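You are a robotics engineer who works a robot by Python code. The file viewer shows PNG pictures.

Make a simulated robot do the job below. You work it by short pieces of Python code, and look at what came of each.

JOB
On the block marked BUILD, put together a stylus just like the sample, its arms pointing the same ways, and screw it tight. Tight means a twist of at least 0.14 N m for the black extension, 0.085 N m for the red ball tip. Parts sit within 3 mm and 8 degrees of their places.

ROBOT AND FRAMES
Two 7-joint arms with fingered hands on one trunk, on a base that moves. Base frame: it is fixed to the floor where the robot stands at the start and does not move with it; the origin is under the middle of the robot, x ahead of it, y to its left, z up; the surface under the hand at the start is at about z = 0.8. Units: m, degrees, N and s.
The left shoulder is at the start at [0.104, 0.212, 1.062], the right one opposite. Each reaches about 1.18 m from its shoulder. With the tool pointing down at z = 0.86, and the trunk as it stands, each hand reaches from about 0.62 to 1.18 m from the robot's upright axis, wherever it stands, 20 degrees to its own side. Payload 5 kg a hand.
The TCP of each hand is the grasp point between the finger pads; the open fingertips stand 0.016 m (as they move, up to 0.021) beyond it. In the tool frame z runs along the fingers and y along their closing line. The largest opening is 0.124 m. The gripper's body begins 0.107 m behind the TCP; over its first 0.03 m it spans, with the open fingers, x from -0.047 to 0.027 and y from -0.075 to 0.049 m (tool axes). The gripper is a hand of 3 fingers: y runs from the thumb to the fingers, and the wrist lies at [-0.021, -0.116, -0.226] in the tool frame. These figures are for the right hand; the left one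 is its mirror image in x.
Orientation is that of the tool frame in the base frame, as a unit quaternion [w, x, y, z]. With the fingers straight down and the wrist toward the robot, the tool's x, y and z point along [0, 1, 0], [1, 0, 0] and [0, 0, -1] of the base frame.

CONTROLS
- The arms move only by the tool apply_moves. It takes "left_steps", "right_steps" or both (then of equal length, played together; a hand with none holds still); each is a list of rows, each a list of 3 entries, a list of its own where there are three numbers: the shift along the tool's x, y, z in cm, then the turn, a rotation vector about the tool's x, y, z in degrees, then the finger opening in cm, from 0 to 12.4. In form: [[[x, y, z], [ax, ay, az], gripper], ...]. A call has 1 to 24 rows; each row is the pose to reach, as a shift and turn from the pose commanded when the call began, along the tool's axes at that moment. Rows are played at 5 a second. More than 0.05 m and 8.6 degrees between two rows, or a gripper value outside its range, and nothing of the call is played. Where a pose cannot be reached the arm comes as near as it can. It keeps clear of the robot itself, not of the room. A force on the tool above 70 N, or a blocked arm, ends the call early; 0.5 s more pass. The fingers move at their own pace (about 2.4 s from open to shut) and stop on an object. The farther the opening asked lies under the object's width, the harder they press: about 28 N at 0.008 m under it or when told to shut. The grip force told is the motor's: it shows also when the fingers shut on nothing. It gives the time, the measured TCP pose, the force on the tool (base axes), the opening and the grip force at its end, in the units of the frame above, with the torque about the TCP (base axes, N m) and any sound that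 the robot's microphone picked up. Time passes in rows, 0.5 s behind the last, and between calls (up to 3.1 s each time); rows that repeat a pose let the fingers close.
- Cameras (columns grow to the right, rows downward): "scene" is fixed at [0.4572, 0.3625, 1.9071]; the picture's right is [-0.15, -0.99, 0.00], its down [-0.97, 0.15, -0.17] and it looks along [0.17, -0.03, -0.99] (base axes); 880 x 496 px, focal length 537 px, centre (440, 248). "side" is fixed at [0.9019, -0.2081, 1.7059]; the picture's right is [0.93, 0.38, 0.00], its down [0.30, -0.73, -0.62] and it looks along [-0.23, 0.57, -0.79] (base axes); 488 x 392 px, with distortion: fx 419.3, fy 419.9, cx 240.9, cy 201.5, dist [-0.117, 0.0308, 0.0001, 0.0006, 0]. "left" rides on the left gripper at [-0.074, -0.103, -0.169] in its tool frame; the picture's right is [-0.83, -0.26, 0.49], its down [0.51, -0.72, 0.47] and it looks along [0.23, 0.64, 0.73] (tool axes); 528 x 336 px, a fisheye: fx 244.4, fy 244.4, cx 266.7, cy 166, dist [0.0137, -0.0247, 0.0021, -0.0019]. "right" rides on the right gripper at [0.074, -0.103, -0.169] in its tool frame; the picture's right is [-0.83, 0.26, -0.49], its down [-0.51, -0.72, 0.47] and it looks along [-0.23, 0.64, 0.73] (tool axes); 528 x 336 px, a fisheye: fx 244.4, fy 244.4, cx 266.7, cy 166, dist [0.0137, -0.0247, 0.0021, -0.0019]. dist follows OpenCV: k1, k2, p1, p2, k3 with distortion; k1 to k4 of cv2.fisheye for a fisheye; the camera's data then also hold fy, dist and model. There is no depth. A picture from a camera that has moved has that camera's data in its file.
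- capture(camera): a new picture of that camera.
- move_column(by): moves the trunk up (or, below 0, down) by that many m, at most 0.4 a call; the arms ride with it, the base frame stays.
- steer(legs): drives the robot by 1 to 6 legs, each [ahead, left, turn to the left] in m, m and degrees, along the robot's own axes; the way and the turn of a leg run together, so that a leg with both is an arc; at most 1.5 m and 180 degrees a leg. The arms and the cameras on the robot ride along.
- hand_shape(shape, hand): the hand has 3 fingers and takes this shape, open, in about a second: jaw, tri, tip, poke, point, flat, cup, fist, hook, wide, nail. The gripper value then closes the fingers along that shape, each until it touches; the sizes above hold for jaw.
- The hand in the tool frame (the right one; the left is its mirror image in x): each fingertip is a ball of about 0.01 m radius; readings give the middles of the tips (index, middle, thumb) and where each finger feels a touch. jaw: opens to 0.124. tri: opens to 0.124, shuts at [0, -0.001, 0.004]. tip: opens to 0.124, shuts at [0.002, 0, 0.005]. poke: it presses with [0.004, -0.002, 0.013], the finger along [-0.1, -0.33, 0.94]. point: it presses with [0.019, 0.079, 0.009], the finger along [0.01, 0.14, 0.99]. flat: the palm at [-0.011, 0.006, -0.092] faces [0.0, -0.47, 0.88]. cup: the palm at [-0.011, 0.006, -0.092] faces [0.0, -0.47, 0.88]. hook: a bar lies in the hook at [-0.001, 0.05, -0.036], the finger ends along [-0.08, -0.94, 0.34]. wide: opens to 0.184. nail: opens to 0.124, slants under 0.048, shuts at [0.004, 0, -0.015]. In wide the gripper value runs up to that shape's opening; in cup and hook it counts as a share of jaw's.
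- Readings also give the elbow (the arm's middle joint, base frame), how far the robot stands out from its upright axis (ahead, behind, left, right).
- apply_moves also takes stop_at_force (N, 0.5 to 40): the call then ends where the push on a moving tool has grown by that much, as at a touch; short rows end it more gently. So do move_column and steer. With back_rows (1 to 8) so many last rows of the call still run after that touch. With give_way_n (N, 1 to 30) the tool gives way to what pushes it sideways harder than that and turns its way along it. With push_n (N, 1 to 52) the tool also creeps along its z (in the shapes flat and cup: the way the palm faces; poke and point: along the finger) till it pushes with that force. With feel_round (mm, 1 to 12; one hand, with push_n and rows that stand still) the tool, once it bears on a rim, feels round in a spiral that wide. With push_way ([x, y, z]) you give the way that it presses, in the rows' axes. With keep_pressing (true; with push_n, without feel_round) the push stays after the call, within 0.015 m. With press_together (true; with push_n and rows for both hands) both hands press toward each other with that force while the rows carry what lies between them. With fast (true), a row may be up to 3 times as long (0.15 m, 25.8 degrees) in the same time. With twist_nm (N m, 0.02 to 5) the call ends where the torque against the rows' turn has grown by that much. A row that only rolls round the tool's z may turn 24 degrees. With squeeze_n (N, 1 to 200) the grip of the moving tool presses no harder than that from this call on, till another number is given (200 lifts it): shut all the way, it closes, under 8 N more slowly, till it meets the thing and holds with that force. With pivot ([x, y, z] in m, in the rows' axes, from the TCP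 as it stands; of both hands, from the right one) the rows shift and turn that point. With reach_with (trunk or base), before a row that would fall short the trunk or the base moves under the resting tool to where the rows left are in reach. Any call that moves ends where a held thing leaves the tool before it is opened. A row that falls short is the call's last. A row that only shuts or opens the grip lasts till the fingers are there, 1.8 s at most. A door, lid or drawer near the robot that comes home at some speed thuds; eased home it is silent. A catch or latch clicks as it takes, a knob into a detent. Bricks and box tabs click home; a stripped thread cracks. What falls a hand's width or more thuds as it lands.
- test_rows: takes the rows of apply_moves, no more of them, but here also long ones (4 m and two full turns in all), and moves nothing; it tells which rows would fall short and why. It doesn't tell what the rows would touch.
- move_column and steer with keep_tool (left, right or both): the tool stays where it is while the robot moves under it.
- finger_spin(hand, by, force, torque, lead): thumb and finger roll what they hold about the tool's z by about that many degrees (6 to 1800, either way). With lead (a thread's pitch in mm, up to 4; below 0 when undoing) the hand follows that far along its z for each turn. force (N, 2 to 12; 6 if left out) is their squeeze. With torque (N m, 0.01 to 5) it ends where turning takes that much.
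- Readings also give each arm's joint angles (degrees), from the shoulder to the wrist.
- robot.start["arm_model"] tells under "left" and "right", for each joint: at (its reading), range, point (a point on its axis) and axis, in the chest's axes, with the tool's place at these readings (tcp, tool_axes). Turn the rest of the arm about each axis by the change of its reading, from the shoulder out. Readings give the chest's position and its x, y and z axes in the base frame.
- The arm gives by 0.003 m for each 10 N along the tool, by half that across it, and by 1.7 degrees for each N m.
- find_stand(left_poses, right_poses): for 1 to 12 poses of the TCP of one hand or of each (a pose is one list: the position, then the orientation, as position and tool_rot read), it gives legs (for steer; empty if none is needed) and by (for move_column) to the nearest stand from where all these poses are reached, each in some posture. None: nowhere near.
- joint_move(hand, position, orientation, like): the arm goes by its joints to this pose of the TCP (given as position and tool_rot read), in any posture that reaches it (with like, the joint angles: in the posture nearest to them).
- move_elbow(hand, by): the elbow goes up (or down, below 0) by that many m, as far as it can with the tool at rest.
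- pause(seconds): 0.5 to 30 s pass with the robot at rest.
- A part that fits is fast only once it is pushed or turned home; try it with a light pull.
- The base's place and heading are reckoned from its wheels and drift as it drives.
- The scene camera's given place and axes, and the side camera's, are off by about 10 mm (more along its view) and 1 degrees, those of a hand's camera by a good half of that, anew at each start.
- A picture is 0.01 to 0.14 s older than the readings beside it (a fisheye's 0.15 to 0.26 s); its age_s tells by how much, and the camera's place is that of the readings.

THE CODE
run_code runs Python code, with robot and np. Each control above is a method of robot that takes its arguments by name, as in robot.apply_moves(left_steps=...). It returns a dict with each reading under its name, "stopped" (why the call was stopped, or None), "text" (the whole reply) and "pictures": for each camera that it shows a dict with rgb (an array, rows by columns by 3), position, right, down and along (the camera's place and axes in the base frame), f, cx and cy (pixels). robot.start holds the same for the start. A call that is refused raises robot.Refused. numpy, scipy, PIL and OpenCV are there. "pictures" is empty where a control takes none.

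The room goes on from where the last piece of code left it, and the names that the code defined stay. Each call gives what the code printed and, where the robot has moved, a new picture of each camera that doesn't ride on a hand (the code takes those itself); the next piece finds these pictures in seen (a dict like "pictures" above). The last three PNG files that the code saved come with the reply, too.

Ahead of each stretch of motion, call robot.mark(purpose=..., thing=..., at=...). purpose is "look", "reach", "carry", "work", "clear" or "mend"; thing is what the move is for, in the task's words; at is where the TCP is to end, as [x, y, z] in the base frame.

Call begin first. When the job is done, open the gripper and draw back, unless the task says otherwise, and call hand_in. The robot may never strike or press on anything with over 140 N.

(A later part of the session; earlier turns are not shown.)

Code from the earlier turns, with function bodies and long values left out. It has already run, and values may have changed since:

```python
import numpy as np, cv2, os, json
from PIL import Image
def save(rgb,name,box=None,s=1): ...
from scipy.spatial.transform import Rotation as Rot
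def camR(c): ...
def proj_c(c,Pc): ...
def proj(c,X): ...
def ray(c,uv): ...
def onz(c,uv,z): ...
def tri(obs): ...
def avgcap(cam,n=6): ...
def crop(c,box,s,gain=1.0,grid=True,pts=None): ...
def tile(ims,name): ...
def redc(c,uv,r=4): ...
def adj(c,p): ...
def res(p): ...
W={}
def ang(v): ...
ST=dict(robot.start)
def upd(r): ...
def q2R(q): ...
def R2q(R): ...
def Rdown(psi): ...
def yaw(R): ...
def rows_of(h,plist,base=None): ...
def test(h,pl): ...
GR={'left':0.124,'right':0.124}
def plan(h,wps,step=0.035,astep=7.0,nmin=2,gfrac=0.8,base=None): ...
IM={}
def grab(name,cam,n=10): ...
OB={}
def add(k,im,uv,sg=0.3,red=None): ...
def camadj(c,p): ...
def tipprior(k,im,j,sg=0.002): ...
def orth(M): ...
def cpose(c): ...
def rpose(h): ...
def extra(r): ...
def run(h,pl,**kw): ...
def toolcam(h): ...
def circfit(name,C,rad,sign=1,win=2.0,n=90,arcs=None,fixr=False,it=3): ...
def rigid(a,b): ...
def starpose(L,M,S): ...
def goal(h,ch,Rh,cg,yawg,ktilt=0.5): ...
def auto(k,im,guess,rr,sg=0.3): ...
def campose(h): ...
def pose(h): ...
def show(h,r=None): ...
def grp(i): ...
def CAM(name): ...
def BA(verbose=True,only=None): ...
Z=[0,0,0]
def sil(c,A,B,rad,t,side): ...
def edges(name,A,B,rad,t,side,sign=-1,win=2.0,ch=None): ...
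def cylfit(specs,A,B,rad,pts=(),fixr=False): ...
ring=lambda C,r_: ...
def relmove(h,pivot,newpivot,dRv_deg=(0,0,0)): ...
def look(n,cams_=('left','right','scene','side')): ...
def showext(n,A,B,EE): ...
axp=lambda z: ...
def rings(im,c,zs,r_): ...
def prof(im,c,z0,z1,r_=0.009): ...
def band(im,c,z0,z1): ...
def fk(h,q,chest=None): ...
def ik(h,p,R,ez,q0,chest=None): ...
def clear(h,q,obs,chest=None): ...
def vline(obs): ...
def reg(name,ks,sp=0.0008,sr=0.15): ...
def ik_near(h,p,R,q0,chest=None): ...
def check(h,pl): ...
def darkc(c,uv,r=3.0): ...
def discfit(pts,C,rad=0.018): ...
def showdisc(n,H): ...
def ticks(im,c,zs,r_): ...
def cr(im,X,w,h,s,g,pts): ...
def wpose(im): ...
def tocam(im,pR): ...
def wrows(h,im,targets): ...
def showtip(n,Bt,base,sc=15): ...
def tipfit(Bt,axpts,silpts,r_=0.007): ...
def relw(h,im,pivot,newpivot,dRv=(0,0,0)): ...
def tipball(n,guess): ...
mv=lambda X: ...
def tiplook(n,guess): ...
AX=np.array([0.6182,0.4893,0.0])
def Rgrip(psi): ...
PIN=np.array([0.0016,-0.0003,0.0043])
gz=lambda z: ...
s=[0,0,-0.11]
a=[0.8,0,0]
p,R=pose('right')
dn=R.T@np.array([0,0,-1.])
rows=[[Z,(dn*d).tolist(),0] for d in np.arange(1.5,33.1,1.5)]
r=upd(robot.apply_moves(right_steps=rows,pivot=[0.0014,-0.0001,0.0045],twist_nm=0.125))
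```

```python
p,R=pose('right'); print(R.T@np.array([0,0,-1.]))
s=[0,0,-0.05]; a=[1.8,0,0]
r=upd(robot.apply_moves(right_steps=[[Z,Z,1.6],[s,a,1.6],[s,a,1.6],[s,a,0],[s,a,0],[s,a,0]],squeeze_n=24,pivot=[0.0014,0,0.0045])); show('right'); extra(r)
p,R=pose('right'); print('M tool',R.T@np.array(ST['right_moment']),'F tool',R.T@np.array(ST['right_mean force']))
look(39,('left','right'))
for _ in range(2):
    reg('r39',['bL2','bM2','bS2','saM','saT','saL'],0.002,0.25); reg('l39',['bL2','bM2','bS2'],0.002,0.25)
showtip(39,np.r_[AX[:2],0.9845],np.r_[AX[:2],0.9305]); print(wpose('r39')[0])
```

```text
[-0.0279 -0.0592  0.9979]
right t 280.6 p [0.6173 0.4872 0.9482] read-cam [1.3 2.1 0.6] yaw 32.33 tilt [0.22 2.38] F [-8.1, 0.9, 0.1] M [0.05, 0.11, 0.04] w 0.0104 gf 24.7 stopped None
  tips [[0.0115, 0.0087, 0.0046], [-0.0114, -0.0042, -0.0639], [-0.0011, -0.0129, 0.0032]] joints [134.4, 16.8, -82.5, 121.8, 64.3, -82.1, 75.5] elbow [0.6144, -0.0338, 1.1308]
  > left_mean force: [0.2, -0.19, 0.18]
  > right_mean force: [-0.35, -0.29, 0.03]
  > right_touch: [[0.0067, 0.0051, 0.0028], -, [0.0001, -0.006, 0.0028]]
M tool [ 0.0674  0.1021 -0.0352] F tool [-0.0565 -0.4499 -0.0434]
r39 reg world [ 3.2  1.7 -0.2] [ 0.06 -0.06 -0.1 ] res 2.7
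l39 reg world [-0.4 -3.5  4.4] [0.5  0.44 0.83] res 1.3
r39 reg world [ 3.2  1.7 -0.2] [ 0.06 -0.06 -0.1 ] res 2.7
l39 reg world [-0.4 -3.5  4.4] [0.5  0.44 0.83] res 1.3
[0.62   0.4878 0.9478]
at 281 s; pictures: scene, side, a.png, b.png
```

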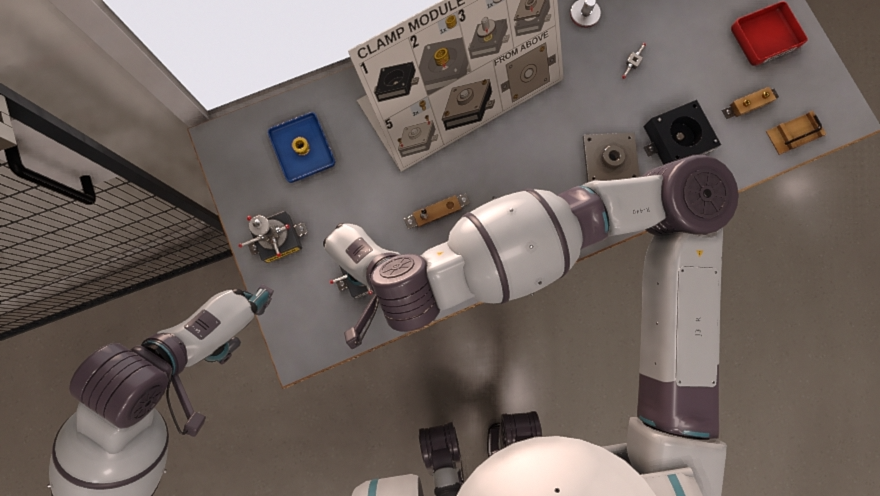

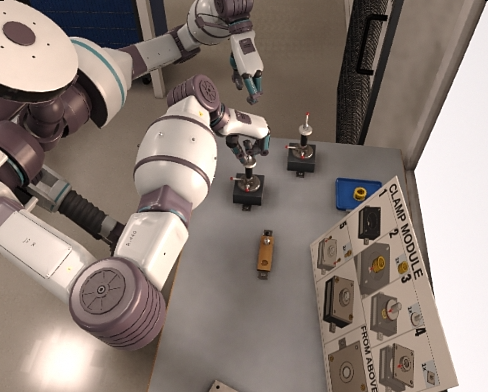

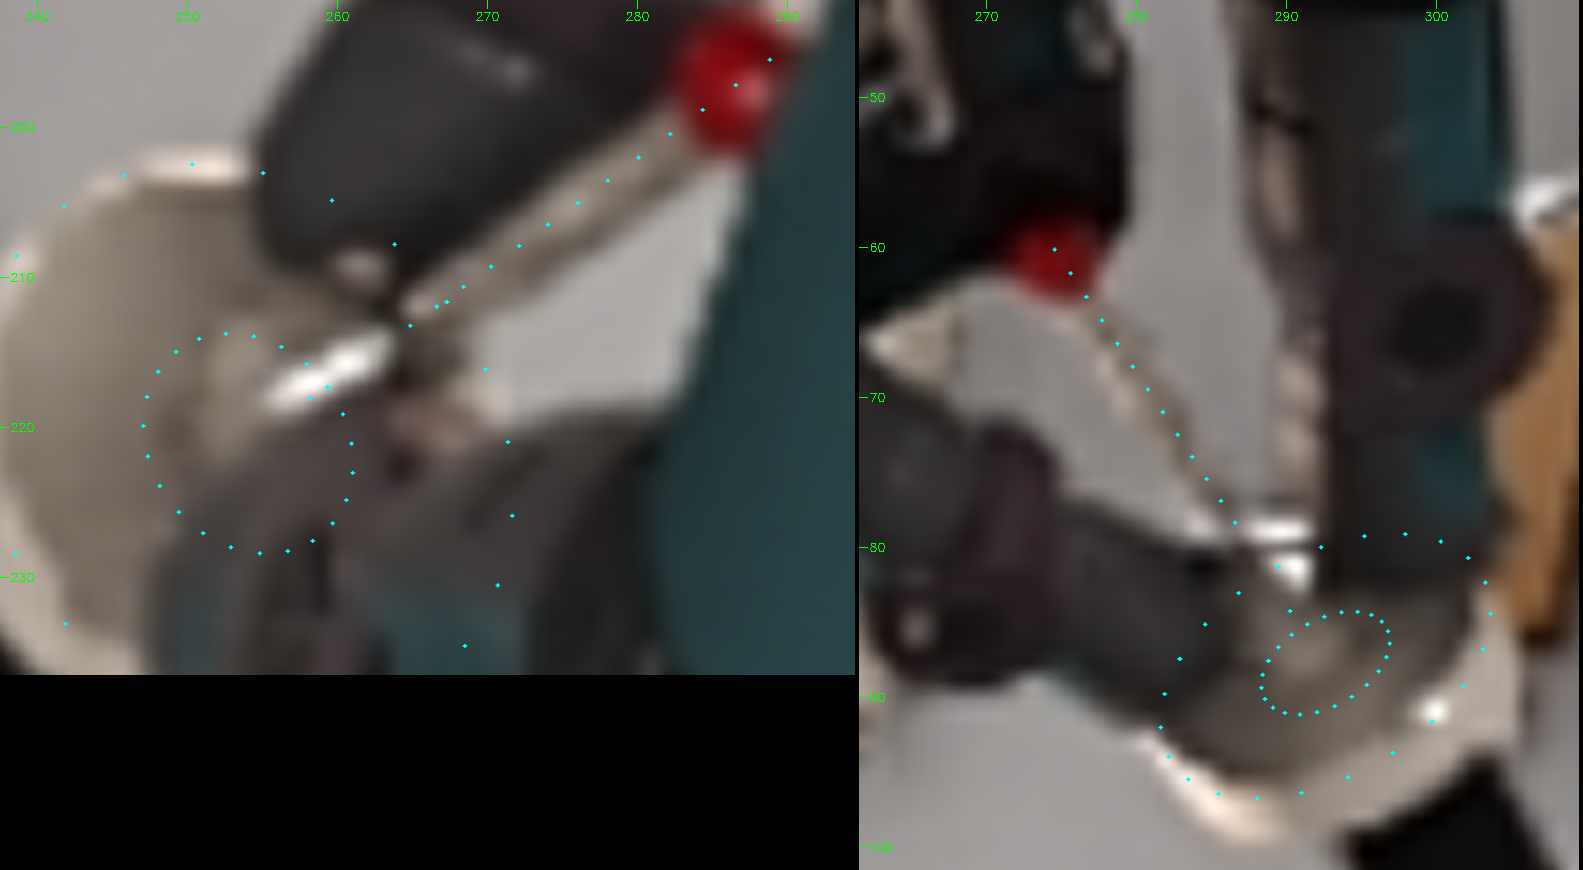

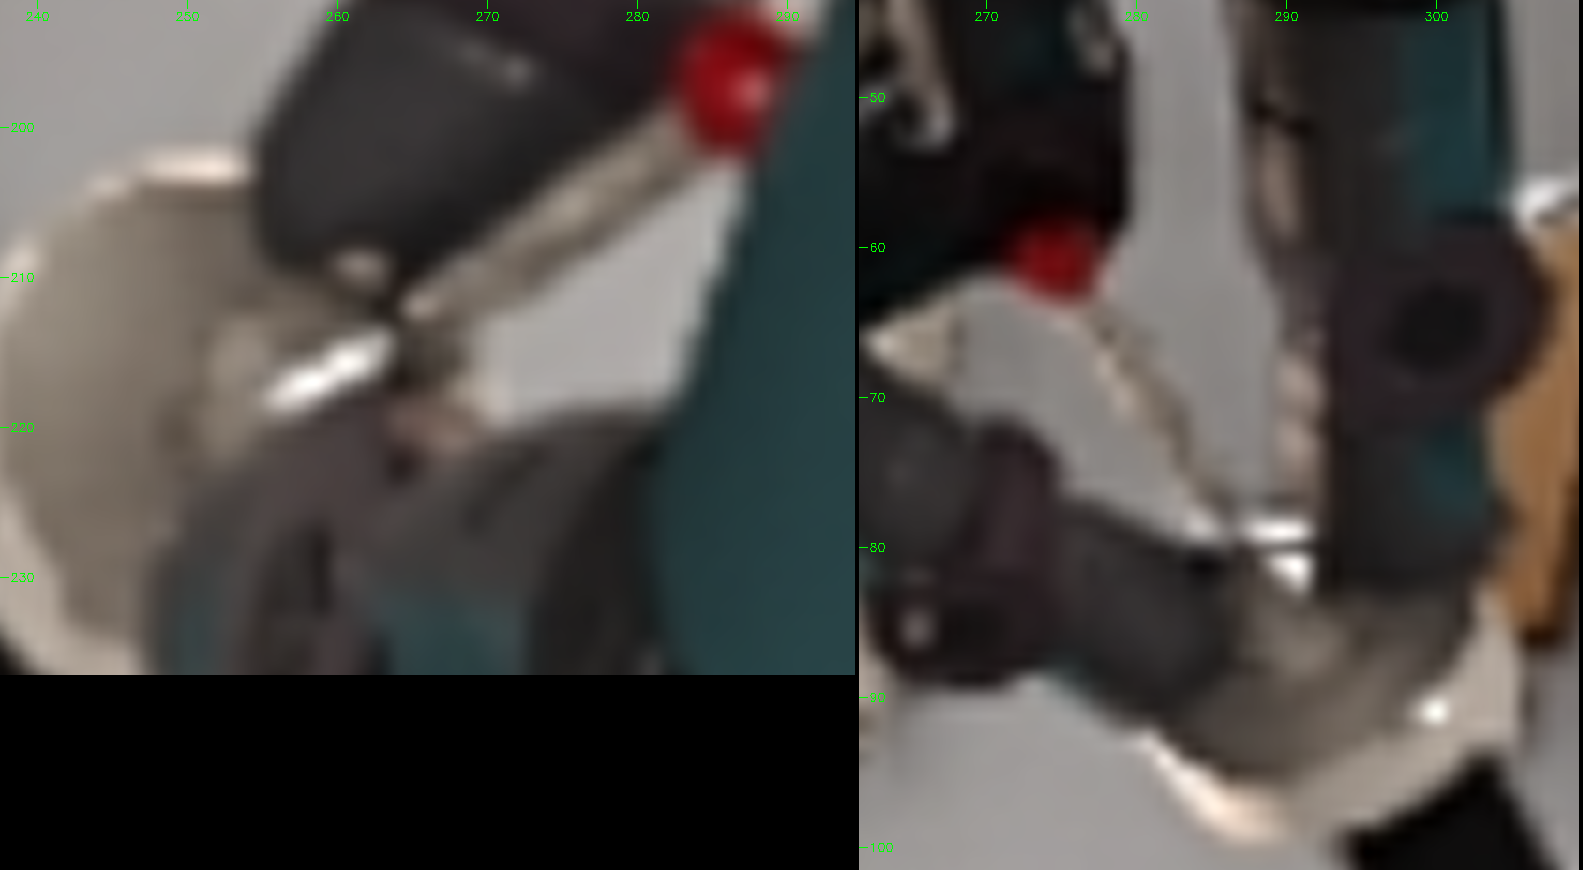

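```python
robot.mark(purpose='mend',thing='red ball tip',at=[0.619,0.488,0.948])
r=upd(robot.apply_moves(right_steps=[[Z,Z,2.0]],squeeze_n=14)); GR['right']=0.02; show('right'); extra(r)
look(40,('left','right','side'))
for _ in range(2):
    reg('r40',['bL2','bM2','bS2','saM','saT','saL'],0.002,0.25); reg('l40',['bL2','bM2','bS2'],0.002,0.25)
Bt40=tipball(40,np.r_[AX[:2],0.9845]); showtip(40,np.r_[AX[:2],0.9845],np.r_[AX[:2],0.9305]); p,R=wpose('r40')
print(p,'axis at pinch',R.T@(np.r_[AX[:2],p[2]-0.0043]-p),'ball',R.T@(np.r_[AX[:2],0.9845]-p))
for n in(25,29,33,35,37,40): print(n,IM['l%d'%n]['position'],OB['bM2']['l%d'%n][0],OB['bS2']['l%d'%n][0],OB['bL2']['l%d'%n][0],IM['l%d'%n]['along'])
```

```text
right t 282.4 p [0.6032 0.4862 0.9489] read-cam [1.1 0.3 0.5] yaw 32.60 tilt [-0.48  3.62] F [-36.4, -9.7, 3.6] M [0.92, 0.6, -0.07] w 0.0191 gf 0.0 stopped None
  tips [[0.0047, 0.0018, -0.0005], [-0.0132, -0.005, -0.0546], [-0.0001, -0.02, 0.0028]] joints [133.8, 17.2, -82.0, 123.0, 64.5, -81.7, 76.6] elbow [0.6186, -0.0394, 1.125]
  > left_mean force: [-0.12, -0.05, 0.17]
  > right_mean force: [-23.62, -5.36, 1.09]
  > right_touch: [[-0.0023, 0.0092, 0.004], [-0.0077, 0.015, -0.035], -]
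r40 reg world [3.3 1.  0.4] [-0.17 -0.12 -0.04] res 10.6
l40 reg world [ 0.8 -0.1 -0.3] [0.03 0.05 0.09] res 1.3
r40 reg world [3.3 1.  0.4] [-0.17 -0.12 -0.04] res 10.6
l40 reg world [ 0.8 -0.1 -0.3] [0.03 0.05 0.09] res 1.3
ball [0.617  0.4902 0.9848] [[-0.5, 0.6], [-0.4, -0.1]] (np.float64(294.29), np.float64(186.99)) (np.float64(273.71), np.float64(62.81)) [-1.7574  0.8718 62.1986]
[0.6063 0.4865 0.9493] axis at pinch [-0.0043  0.0114  0.0044] ball [-0.0022  0.0125 -0.035 ]
25 [0.4054 0.6938 1.1431] [338.2  116.97] [314.39 103.53] [304.66 152.  ] [ 0.6286 -0.2552 -0.7347]
29 [0.4054 0.6937 1.1448] [337.74 114.71] [314.13 101.64] [304.18 149.5 ] [ 0.6292 -0.2522 -0.7352]
33 [0.4055 0.6937 1.1447] [337.85 114.82] [314.16 101.75] [304.22 149.69] [ 0.6291 -0.2522 -0.7353]
35 [0.4055 0.6937 1.1448] [337.88 115.  ] [314.19 101.71] [304.17 149.65] [ 0.6292 -0.2523 -0.7351]
37 [0.4054 0.6938 1.1448] [337.73 115.05] [314.14 101.81] [304.28 149.78] [ 0.6292 -0.2523 -0.7351]
40 [0.4012 0.6928 1.1461] [336.47 116.04] [312.51 102.93] [302.86 150.77] [ 0.6327 -0.2517 -0.7323]
at 282 s; pictures: scene, side, a.png, b.png
```

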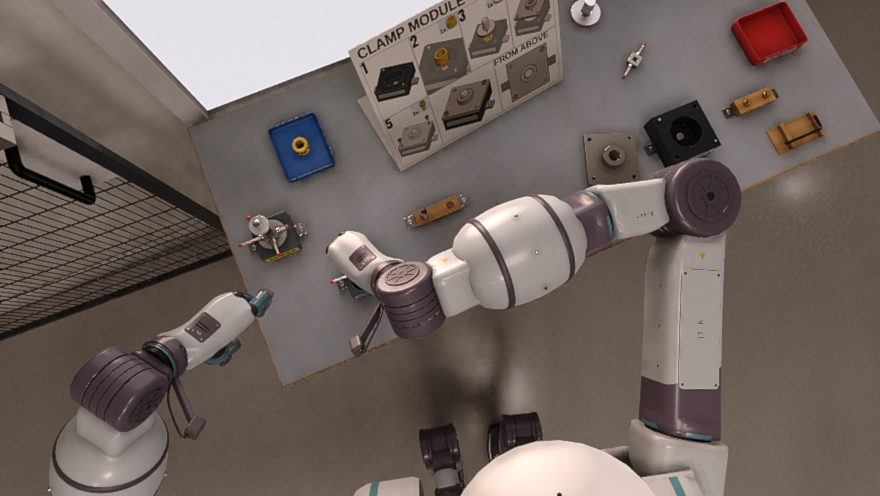

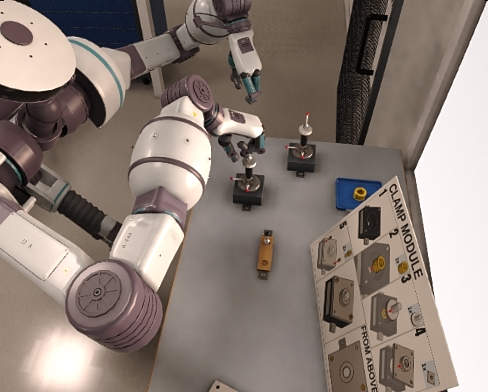

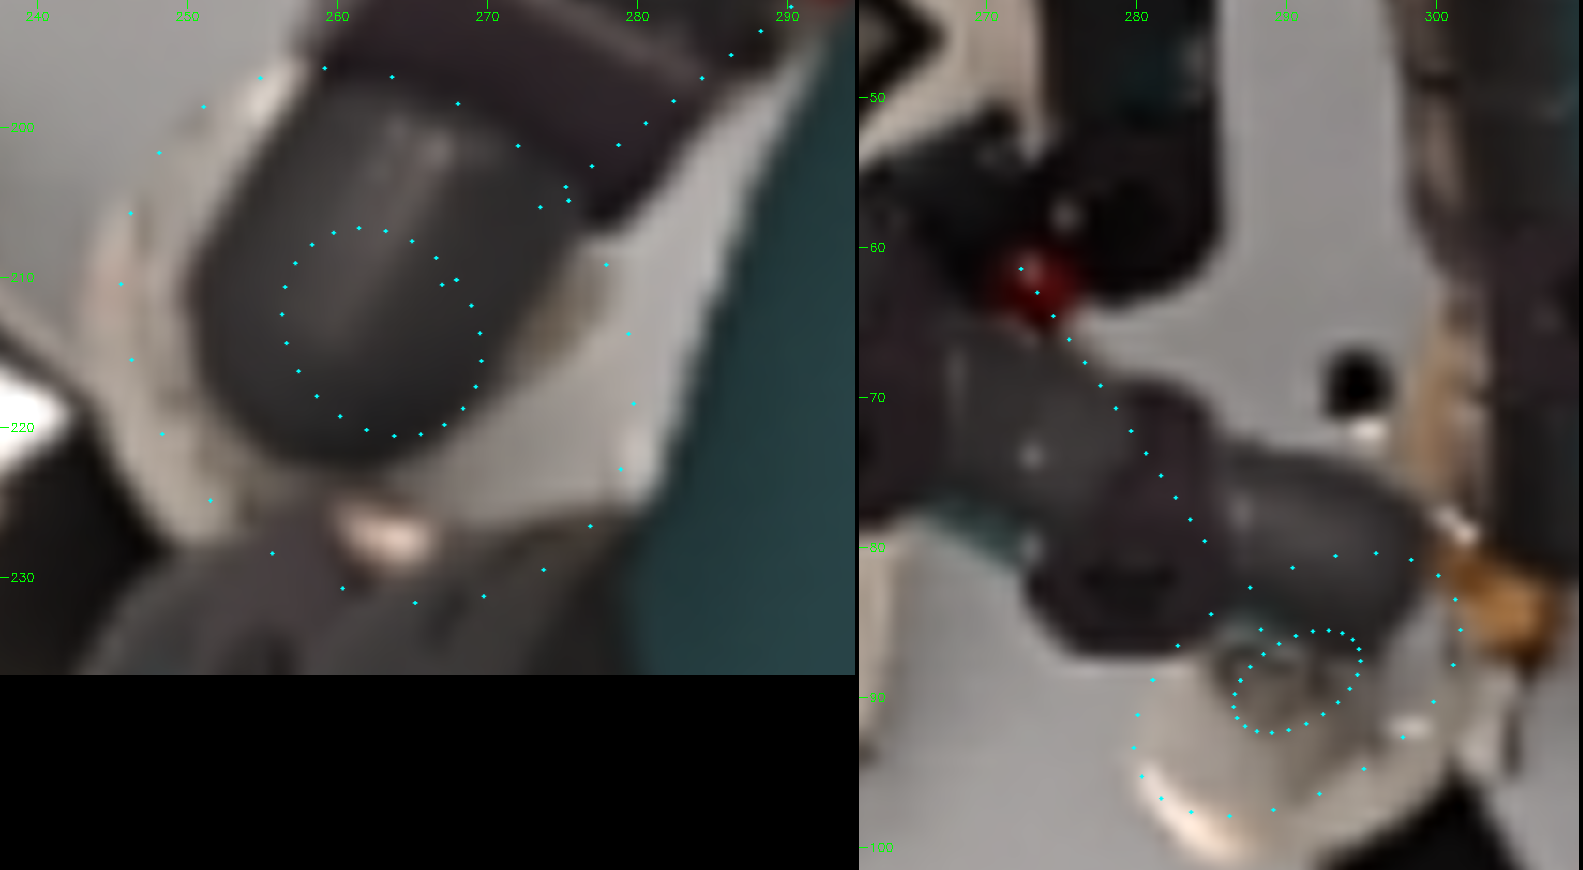

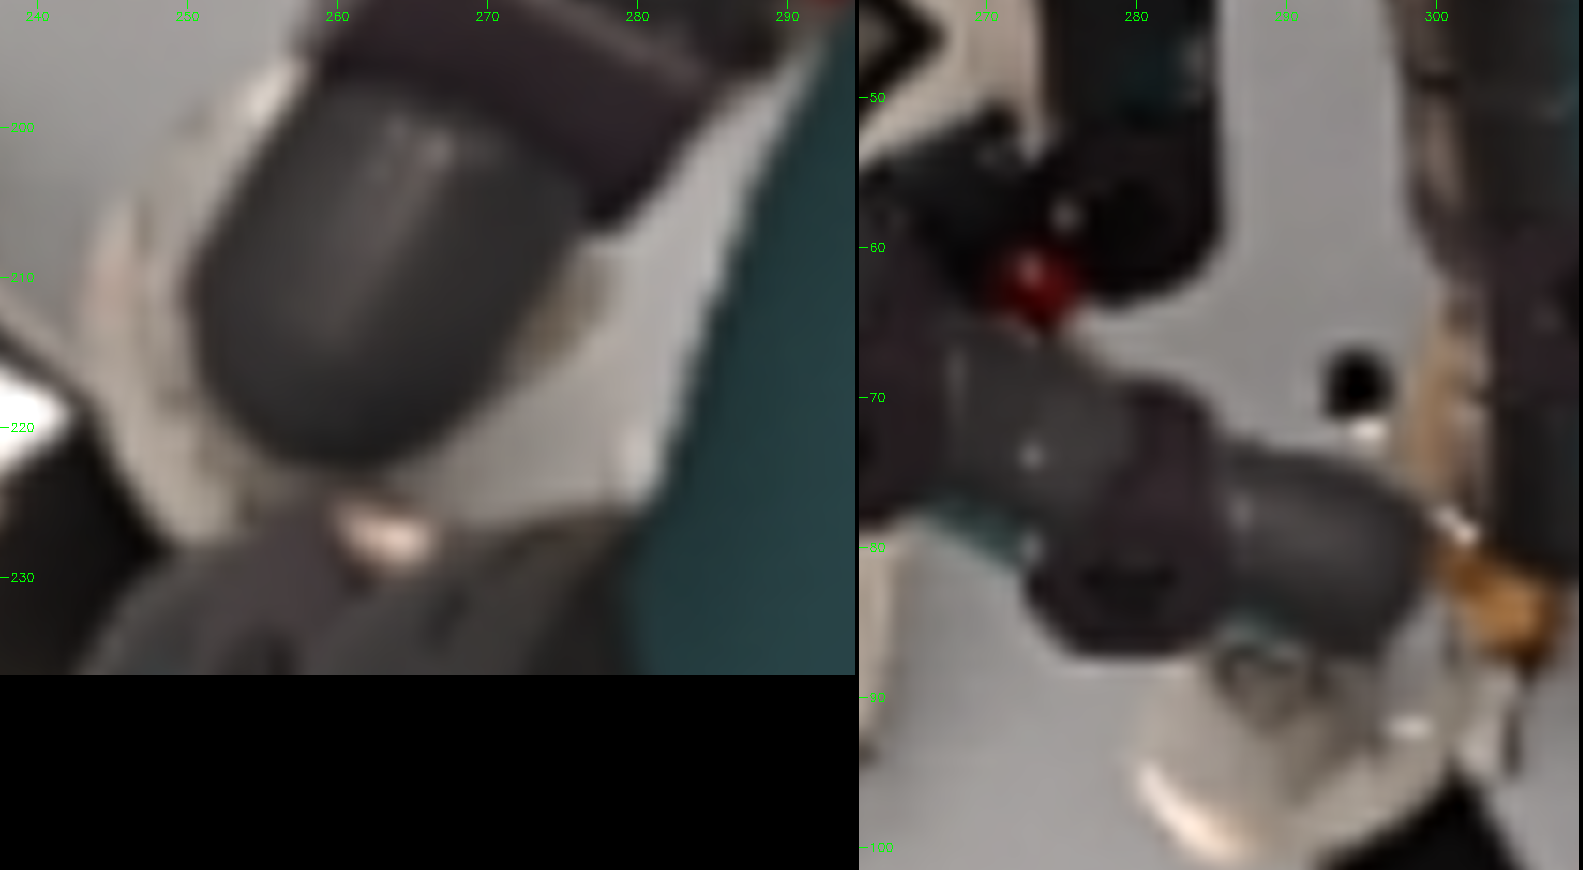

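```python
robot.mark(purpose='mend', thing='red ball tip', at=[0.618,0.491,0.948])
rows=[[[0,0,0],[0,2.0*k,0],0.0] for k in (1,2,3,4)]+[[[0,0,0],[0,8.0,0],0.0]]*2
r=robot.apply_moves(right_steps=rows, pivot=[0,0,-0.03], squeeze_n=8)
upd(r)
print(r['text'])
```

```text
clock: 284.1
left_position: [0.5304, 0.6795, 0.9773]
left_tool_rot: [-0.003, 0.914, 0.406, 0.0]
left_ft_force: [0.1, -0.5, -0.3]
left_mean force: [-0.2, -0.46, -0.07]
left_moment: [0.03, 0.01, 0.0]
left_gripper_width: 0.046
left_finger_force: 0.1
left_shape: nail
left_fingertips: [[-0.0027, 0.0329, -0.0137], [0.0118, -0.0043, -0.0577], [-0.0032, -0.0338, -0.0148]]
left_joint angles: [35.0, 68.9, 38.2, 132.4, 100.4, -93.6, -3.7]
left_elbow: [0.1727, 0.9482, 0.9133]
right_position: [0.61, 0.4918, 0.9491]
right_tool_rot: [-0.067, 0.478, 0.874, 0.05]
right_ft_force: [-15.9, 1.8, -0.8]
right_mean force: [-19.27, 0.46, -0.24]
right_moment: [-0.1, 0.06, 0.03]
right_gripper_width: 0.0
right_finger_force: 7.8
right_shape: tip
right_fingertips: [[0.0049, -0.005, -0.0004], [-0.0127, -0.0046, -0.0647], [-0.0005, -0.0171, 0.0052]]
right_touch: [[0.0007, -0.0019, 0.0031], [-0.0046, 0.0066, -0.0372], -]
right_joint angles: [130.7, 19.4, -79.9, 122.6, 64.9, -77.5, 76.4]
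right_elbow: [0.6166, -0.0558, 1.1002]
right joints allow a turn about the tool's z of: [130.0, -230.0]
trunk travel left (down, up): [-0.254, 0.31]
robot x, y, heading: [0.055, 0.2787, 0.4]
stands out: [0.652, 0.301, 0.756, 0.414]
chest position: [0.1358, 0.2805, 1.0771]
chest axes: [[0.7975, 0.0024, -0.6034], [-0.0032, 1.0, -0.0002], [0.6034, 0.0021, 0.7975]]
at 284 s; pictures: scene, side
```

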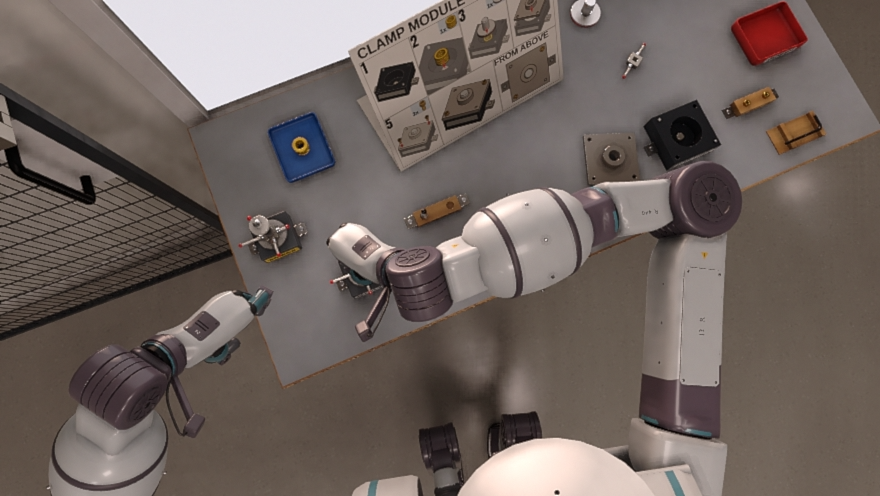

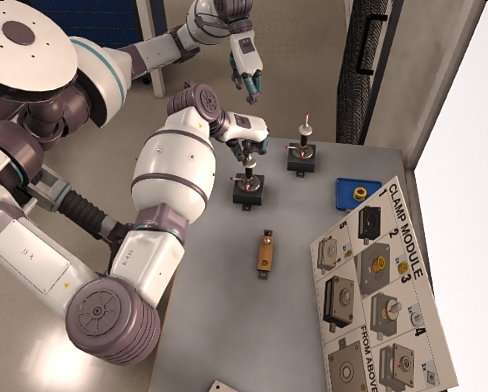

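```python
look(41,['left','right'])
from PIL import Image
print(IM['r41']['rgb'].shape if 'r41' in IM else list(IM.keys())[-6:])
```

```text
(336, 528, 3)
at 284 s; pictures: none, as the robot has not moved
```

```python
tile([crop(IM['r41'],(215,130,335,245),7,1.5),crop(IM['l41'],(250,25,330,115),9,1.7)],'a.png')
p,R=pose('right'); print(p,R)
for z in (0.935,0.945,0.955,0.9845): print(z,R.T@(axp(z)-p))
F=np.array([-19.27,0.46,-0.24]); print(R.T@F)
```

```text
[0.6103 0.4921 0.9494] [[-0.5364  0.8412 -0.0686]
 [ 0.8272  0.5401  0.1548]
 [ 0.1672  0.0263 -0.9856]]
0.935 [-0.0091  0.005   0.0132]
0.945 [-0.0074  0.0052  0.0033]
0.955 [-0.0057  0.0055 -0.0065]
0.9845 [-0.0008  0.0063 -0.0356]
[ 10.6765 -15.9674   1.6294]
at 284 s; pictures: a.png
```

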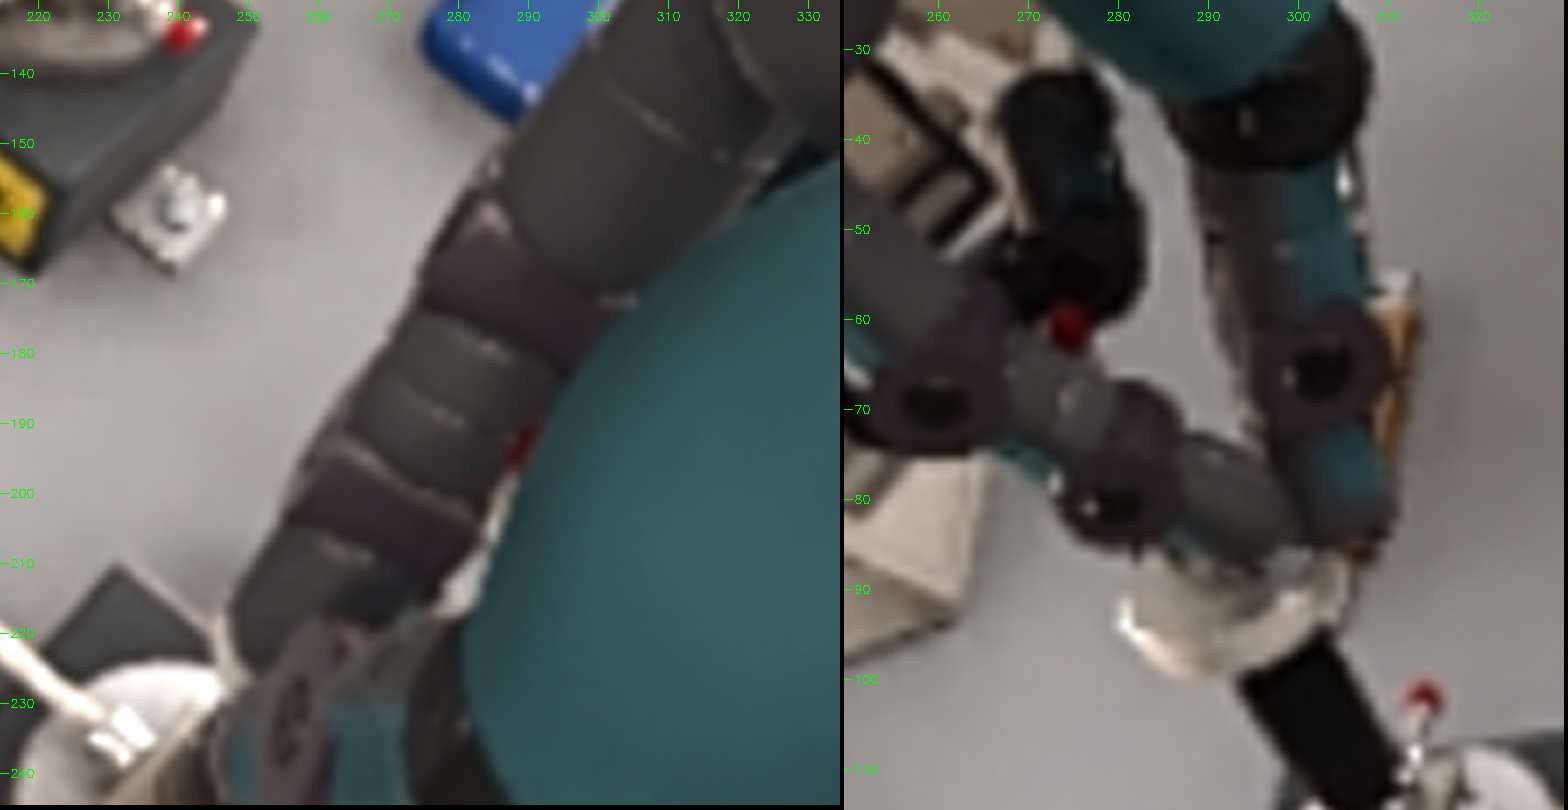

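```python
robot.mark(purpose='mend', thing='red ball tip', at=[0.612,0.499,0.955])
N=5
rows=[[[0.37*k/N,-0.15*k/N,-0.4*k/N],[0,9.0*k/N,0],0.0] for k in range(1,N+1)]
rows+= [rows[-1]]
r=robot.apply_moves(right_steps=rows, pivot=[0.004,0,-0.035])
upd(r); GR['right']=0.0
print('\n'.join(l for l in r['text'].split('\n') if l.startswith(('right','clock','stop','sound')) or 'sound' in l)); print(r['stopped'])
p,R=pose('right'); print(p)
for z in (0.935,0.945,0.955,0.9845): print(z,R.T@(axp(z)-p))
print(R.T@np.array(r['right_ft_force']))
```

```text
clock: 285.6
right_position: [0.6114, 0.4965, 0.954]
right_tool_rot: [-0.133, 0.478, 0.864, 0.089]
right_ft_force: [-1.7, -0.2, 0.7]
right_moment: [-0.02, -0.02, 0.01]
right_gripper_width: 0.0
right_finger_force: 7.9
right_shape: tip
right_fingertips: [[0.0042, 0.0025, 0.0021], [-0.0127, -0.0036, -0.0711], [-0.0021, -0.0093, 0.0039]]
right_joint angles: [126.8, 21.9, -76.9, 123.1, 65.2, -72.4, 77.9]
right_elbow: [0.6085, -0.0744, 1.0666]
right joints allow a turn about the tool's z of: [140.0, -230.0]
None
[0.6108 0.4968 0.9545]
0.935 [-0.0161  0.002   0.0153]
0.945 [-0.0129  0.0023  0.0058]
0.955 [-0.0097  0.0026 -0.0037]
0.9845 [-0.0004  0.0035 -0.0316]
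[ 0.9296 -1.5267 -0.4744]
at 286 s; pictures: scene, side
```

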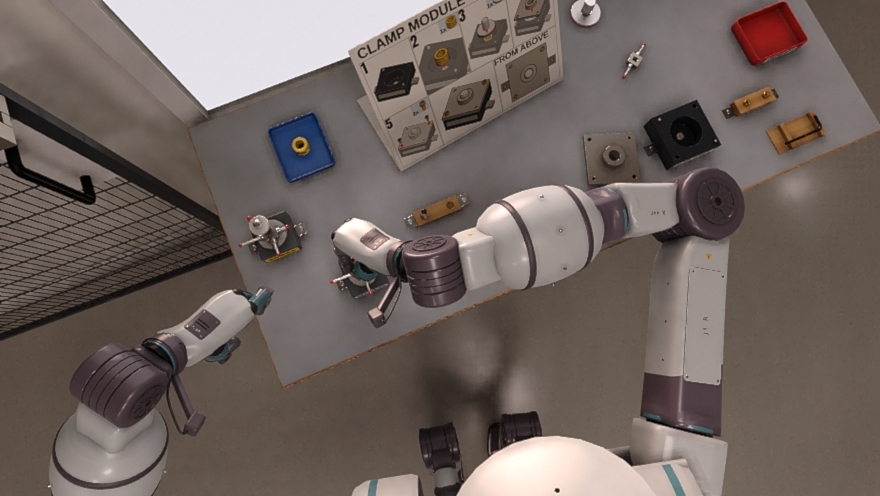

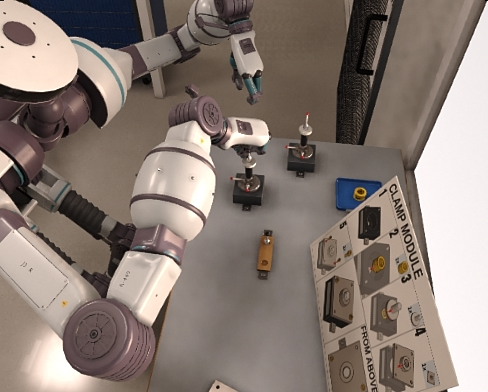

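```python
def Rg2(psi,ay=2.0,ax=-2.5):
    return Rdown(psi)@Rot.from_euler('y',ay,degrees=True).as_matrix()@Rot.from_euler('x',ax,degrees=True).as_matrix()
p0,R0=pose('right')
R1=Rg2(32.5); p1=axp(0.9465)-R1@np.array(PIN)
B=axp(0.9845)
b0=R0.T@(B-p0); b1=R1.T@(B-p1); print(b0,b1,p1)
rv=Rot.from_matrix(R0.T@R1).as_rotvec(); print(np.degrees(rv))
pl=[]
for s in (0,0,0.04,0.2,0.45,0.7,0.9,1.0):
    R=R0@Rot.from_rotvec(rv*s).as_matrix(); b=b0+(b1-b0)*s
    b[1]=b0[1]+(b1[1]-b0[1])*min(1,s*3)
    p=B-R@b; pl.append((p,R,0.024)); print(s,p,R.T@(axp(0.944)-p))
robot.mark(purpose='mend', thing='red ball tip', at=p1.tolist())
r=run('right',pl,stop_at_force=8)
```

```text
[-0.0004  0.0035 -0.0316] [ 0.0029  0.0014 -0.0336] [0.6195 0.4879 0.9508]
[ -0.7267 -16.5086  -0.5749]
0 [0.6108 0.4968 0.9545] [-0.0132  0.0023  0.0067]
0 [0.6108 0.4968 0.9545] [-0.0132  0.0023  0.0067]
0.04 [0.6112 0.4965 0.9543] [-0.0126  0.002   0.0068]
0.2 [0.6131 0.4956 0.9535] [-0.0103  0.0009  0.007 ]
0.45 [0.6155 0.4936 0.9523] [-0.0067 -0.0001  0.0072]
0.7 [0.6173 0.491  0.9514] [-0.003  -0.0002  0.0071]
0.9 [0.6188 0.489  0.9509] [ 0.     -0.0004  0.0069]
1.0 [0.6195 0.4879 0.9508] [ 0.0015 -0.0004  0.0068]
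right t 288.4 p [0.6193 0.4889 0.9505] read-cam [-0.2  1.7 -0.7] yaw 32.69 tilt [0.85 3.24] F [0.9, -0.2, -1.4] M [0.01, 0.02, -0.03] w 0.0249 gf 0.1 stopped None
  tips [[0.0026, 0.0217, 0.0049], [-0.0128, -0.0039, -0.0566], [0.0002, -0.023, 0.0041]] joints [133.3, 17.1, -81.9, 122.0, 63.1, -81.9, 75.1] elbow [0.6177, -0.0361, 1.1221]
at 288 s; pictures: scene, side
```

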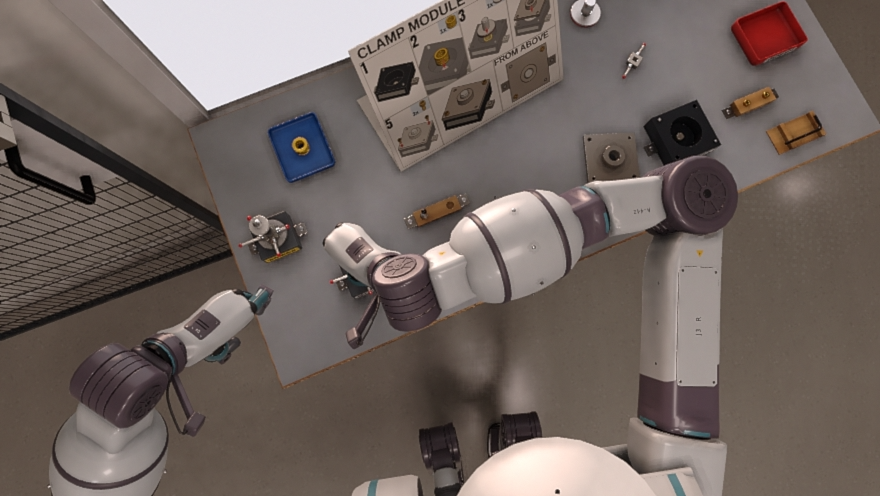

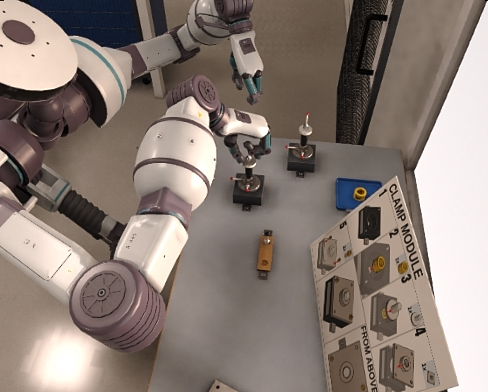

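```python
X=tiplook(42,axp(0.9845))
p,R=wpose('r42'); print('world pose',p,yaw(R),np.degrees(R[:2,2]))
print('axis in tool',R.T@(axp(0.944)-p),'ball',R.T@(X-p))
tile([crop(IM['l42'],(240,20,370,160),6,1.5),crop(IM['side42'],(220,100,330,215),7,1.2)],'c.png')
```

```text
r42 reg world [1.3 0.1 0. ] [ 0.49  0.24 -0.19] res 1.7
l42 reg world [0.1 0.8 0.2] [0.05 0.03 0.26] res 1.4
r42 reg world [1.3 0.1 0. ] [ 0.49  0.24 -0.19] res 1.7
l42 reg world [0.1 0.8 0.2] [0.05 0.03 0.26] res 1.4
ball [0.6183 0.4895 0.9841] [[0.3, -0.4], [0.3, 0.1]] (np.float64(285.44), np.float64(198.86)) (np.float64(274.31), np.float64(60.73)) [-0.4251  0.2397 61.4646]
world pose [0.62   0.4892 0.9504] 32.475164518434575 [0.6197 3.7212]
axis in tool [ 0.0006 -0.0015  0.0064] ball [ 0.0028  0.0003 -0.0336]
at 288 s; pictures: a.png, b.png, c.png
```

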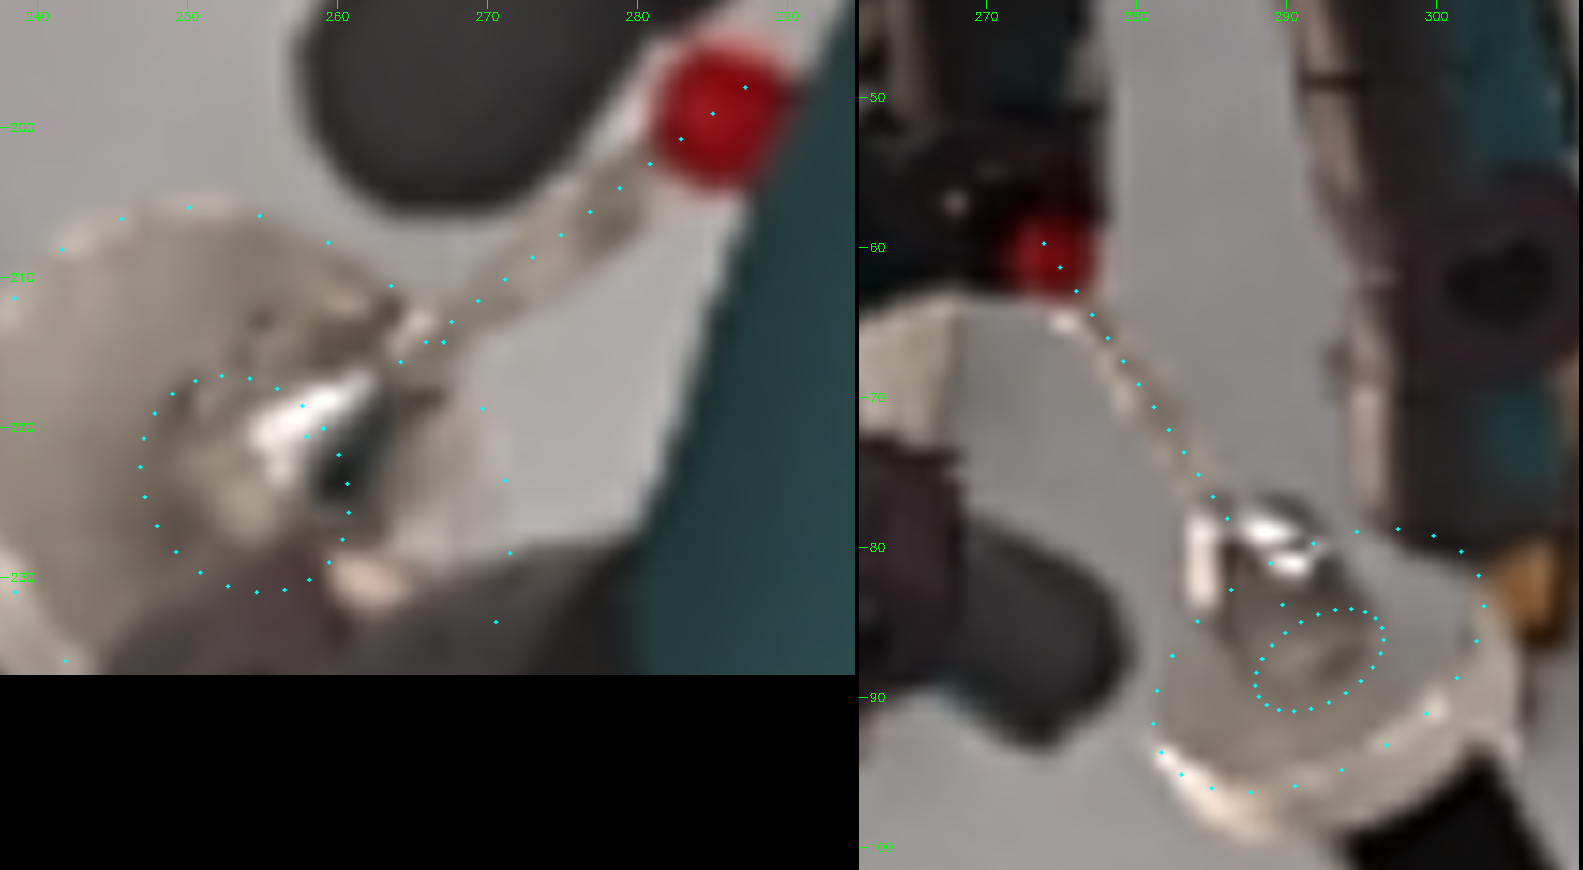

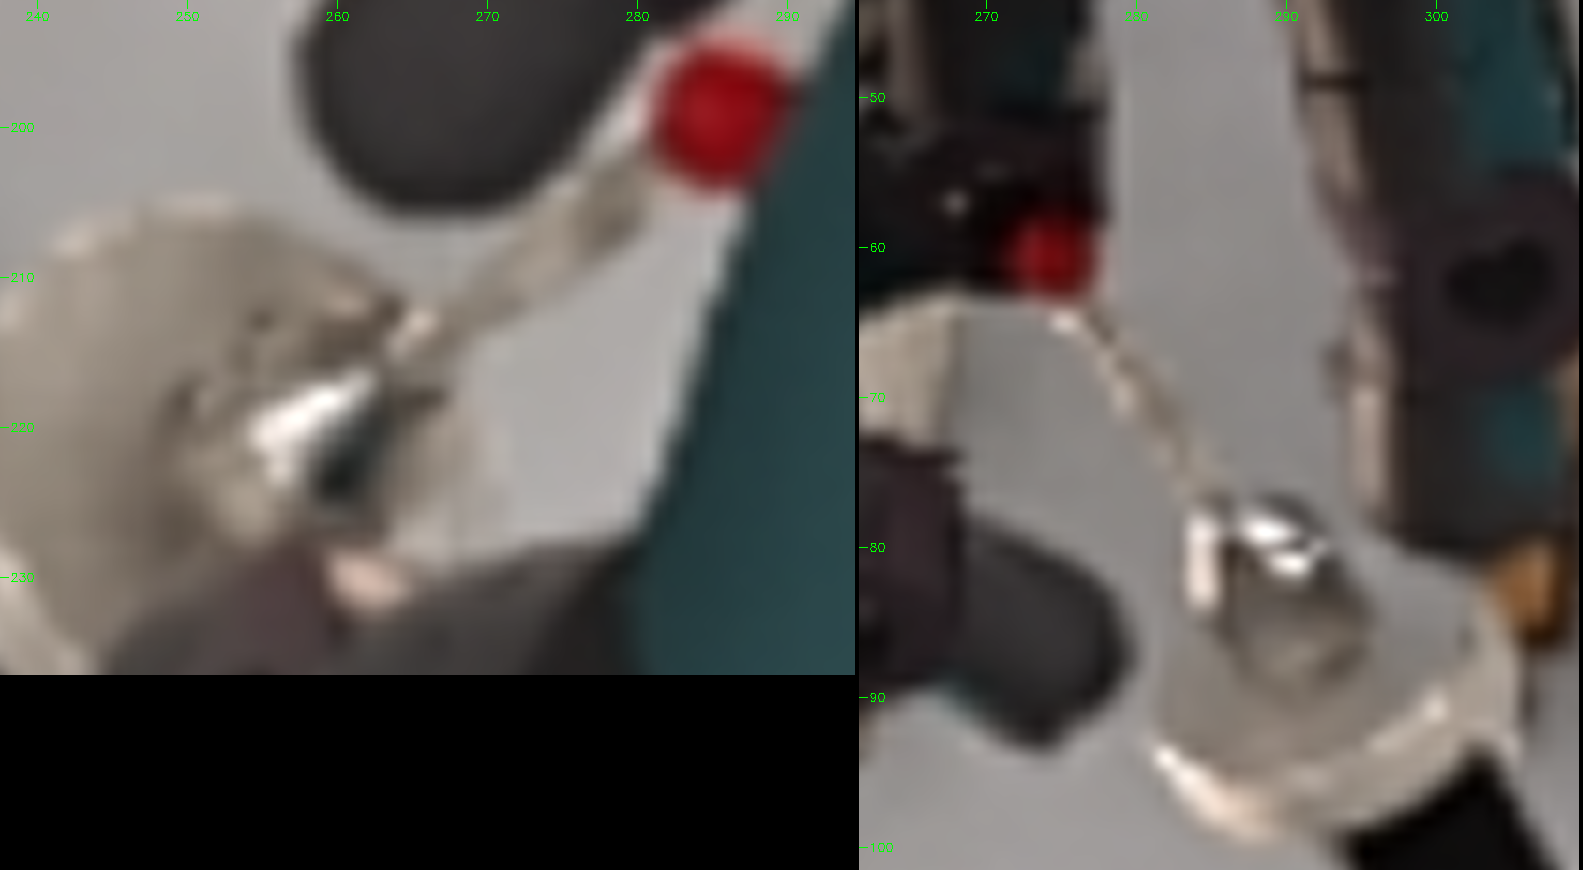

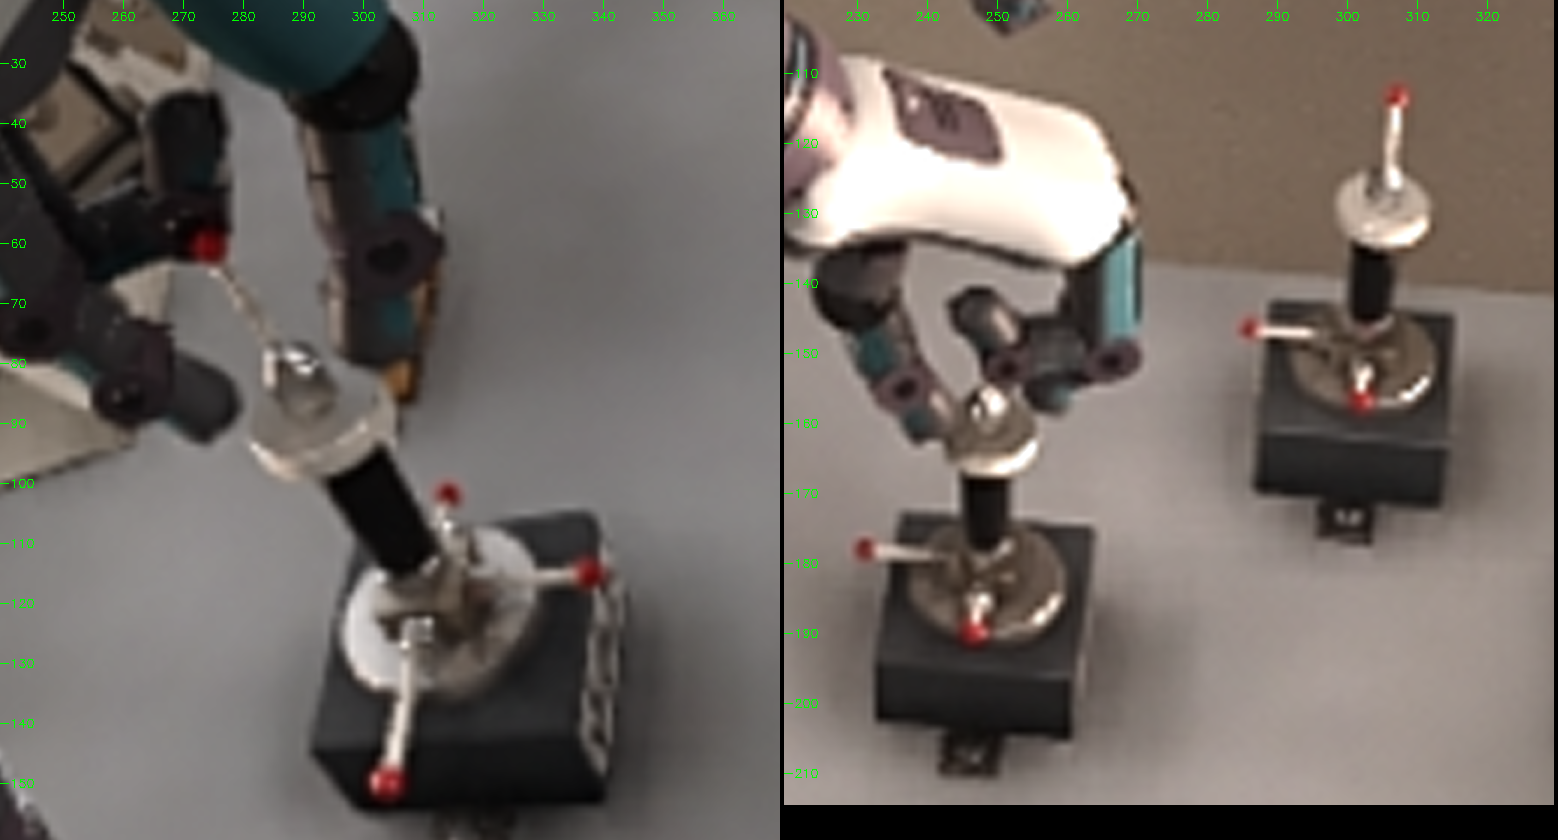

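```python
pw,Rw=wpose('r42')
R1=Rg2(32.5,2.0,-2.3); p1=np.r_[AX[0],AX[1],0.9435]-R1@np.array([0.0019,-0.0006,0.0043])
print(p1,(p1-pw)*1000)
pl=plan('right',[(p1,R1,0.021)],step=0.002,base=(pw,Rw))
robot.mark(purpose='reach', thing='red ball tip', at=p1.tolist())
r=upd(robot.apply_moves(right_steps=rows_of('right',pl,base=(pw,Rw)),squeeze_n=12,stop_at_force=4)); GR['right']=0.021
show('right'); extra(r)
look(43,('right',))
for _ in range(2): reg('r43',['bL2','bM2','bS2','saM','saS','saT','saL'],0.002,0.25)
p,R=wpose('r43'); print('world pose',p,yaw(R),np.degrees(R[:2,2]),'axis in tool',R.T@(axp(0.9435)-p))
print([ (p+R@np.array(t)).round(4) for t in ST['right_fingertips']])
```

```text
[0.6197 0.4878 0.9478] [-0.2892 -1.3969 -2.6341]
right t 289.4 p [0.6192 0.4869 0.947 ] read-cam [0.1 0.4 0.2] yaw 32.72 tilt [1.1  2.41] F [-0.1, 0.5, 0.4] M [0.01, -0.02, -0.02] w 0.0196 gf 0.0 stopped None
  tips [[0.0022, 0.0199, 0.005], [-0.0128, -0.0039, -0.0566], [-0.0005, -0.021, 0.0043]] joints [133.5, 16.8, -82.3, 122.0, 63.0, -82.4, 75.0] elbow [0.6172, -0.033, 1.1256]
r43 reg world [1.7 1.  0.7] [ 0.04  0.03 -0.02] res 1.8
r43 reg world [1.7 1.  0.7] [ 0.04  0.03 -0.02] res 1.8
world pose [0.6208 0.4877 0.9476] 32.69511167066919 [1.0763 2.4531] axis in tool [ 0.0025 -0.0012  0.0041]
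[array([0.6364, 0.5005, 0.9434]), array([0.6234, 0.4724, 1.0036]), array([0.6035, 0.4761, 0.9425])]
at 289 s; pictures: scene, side
```

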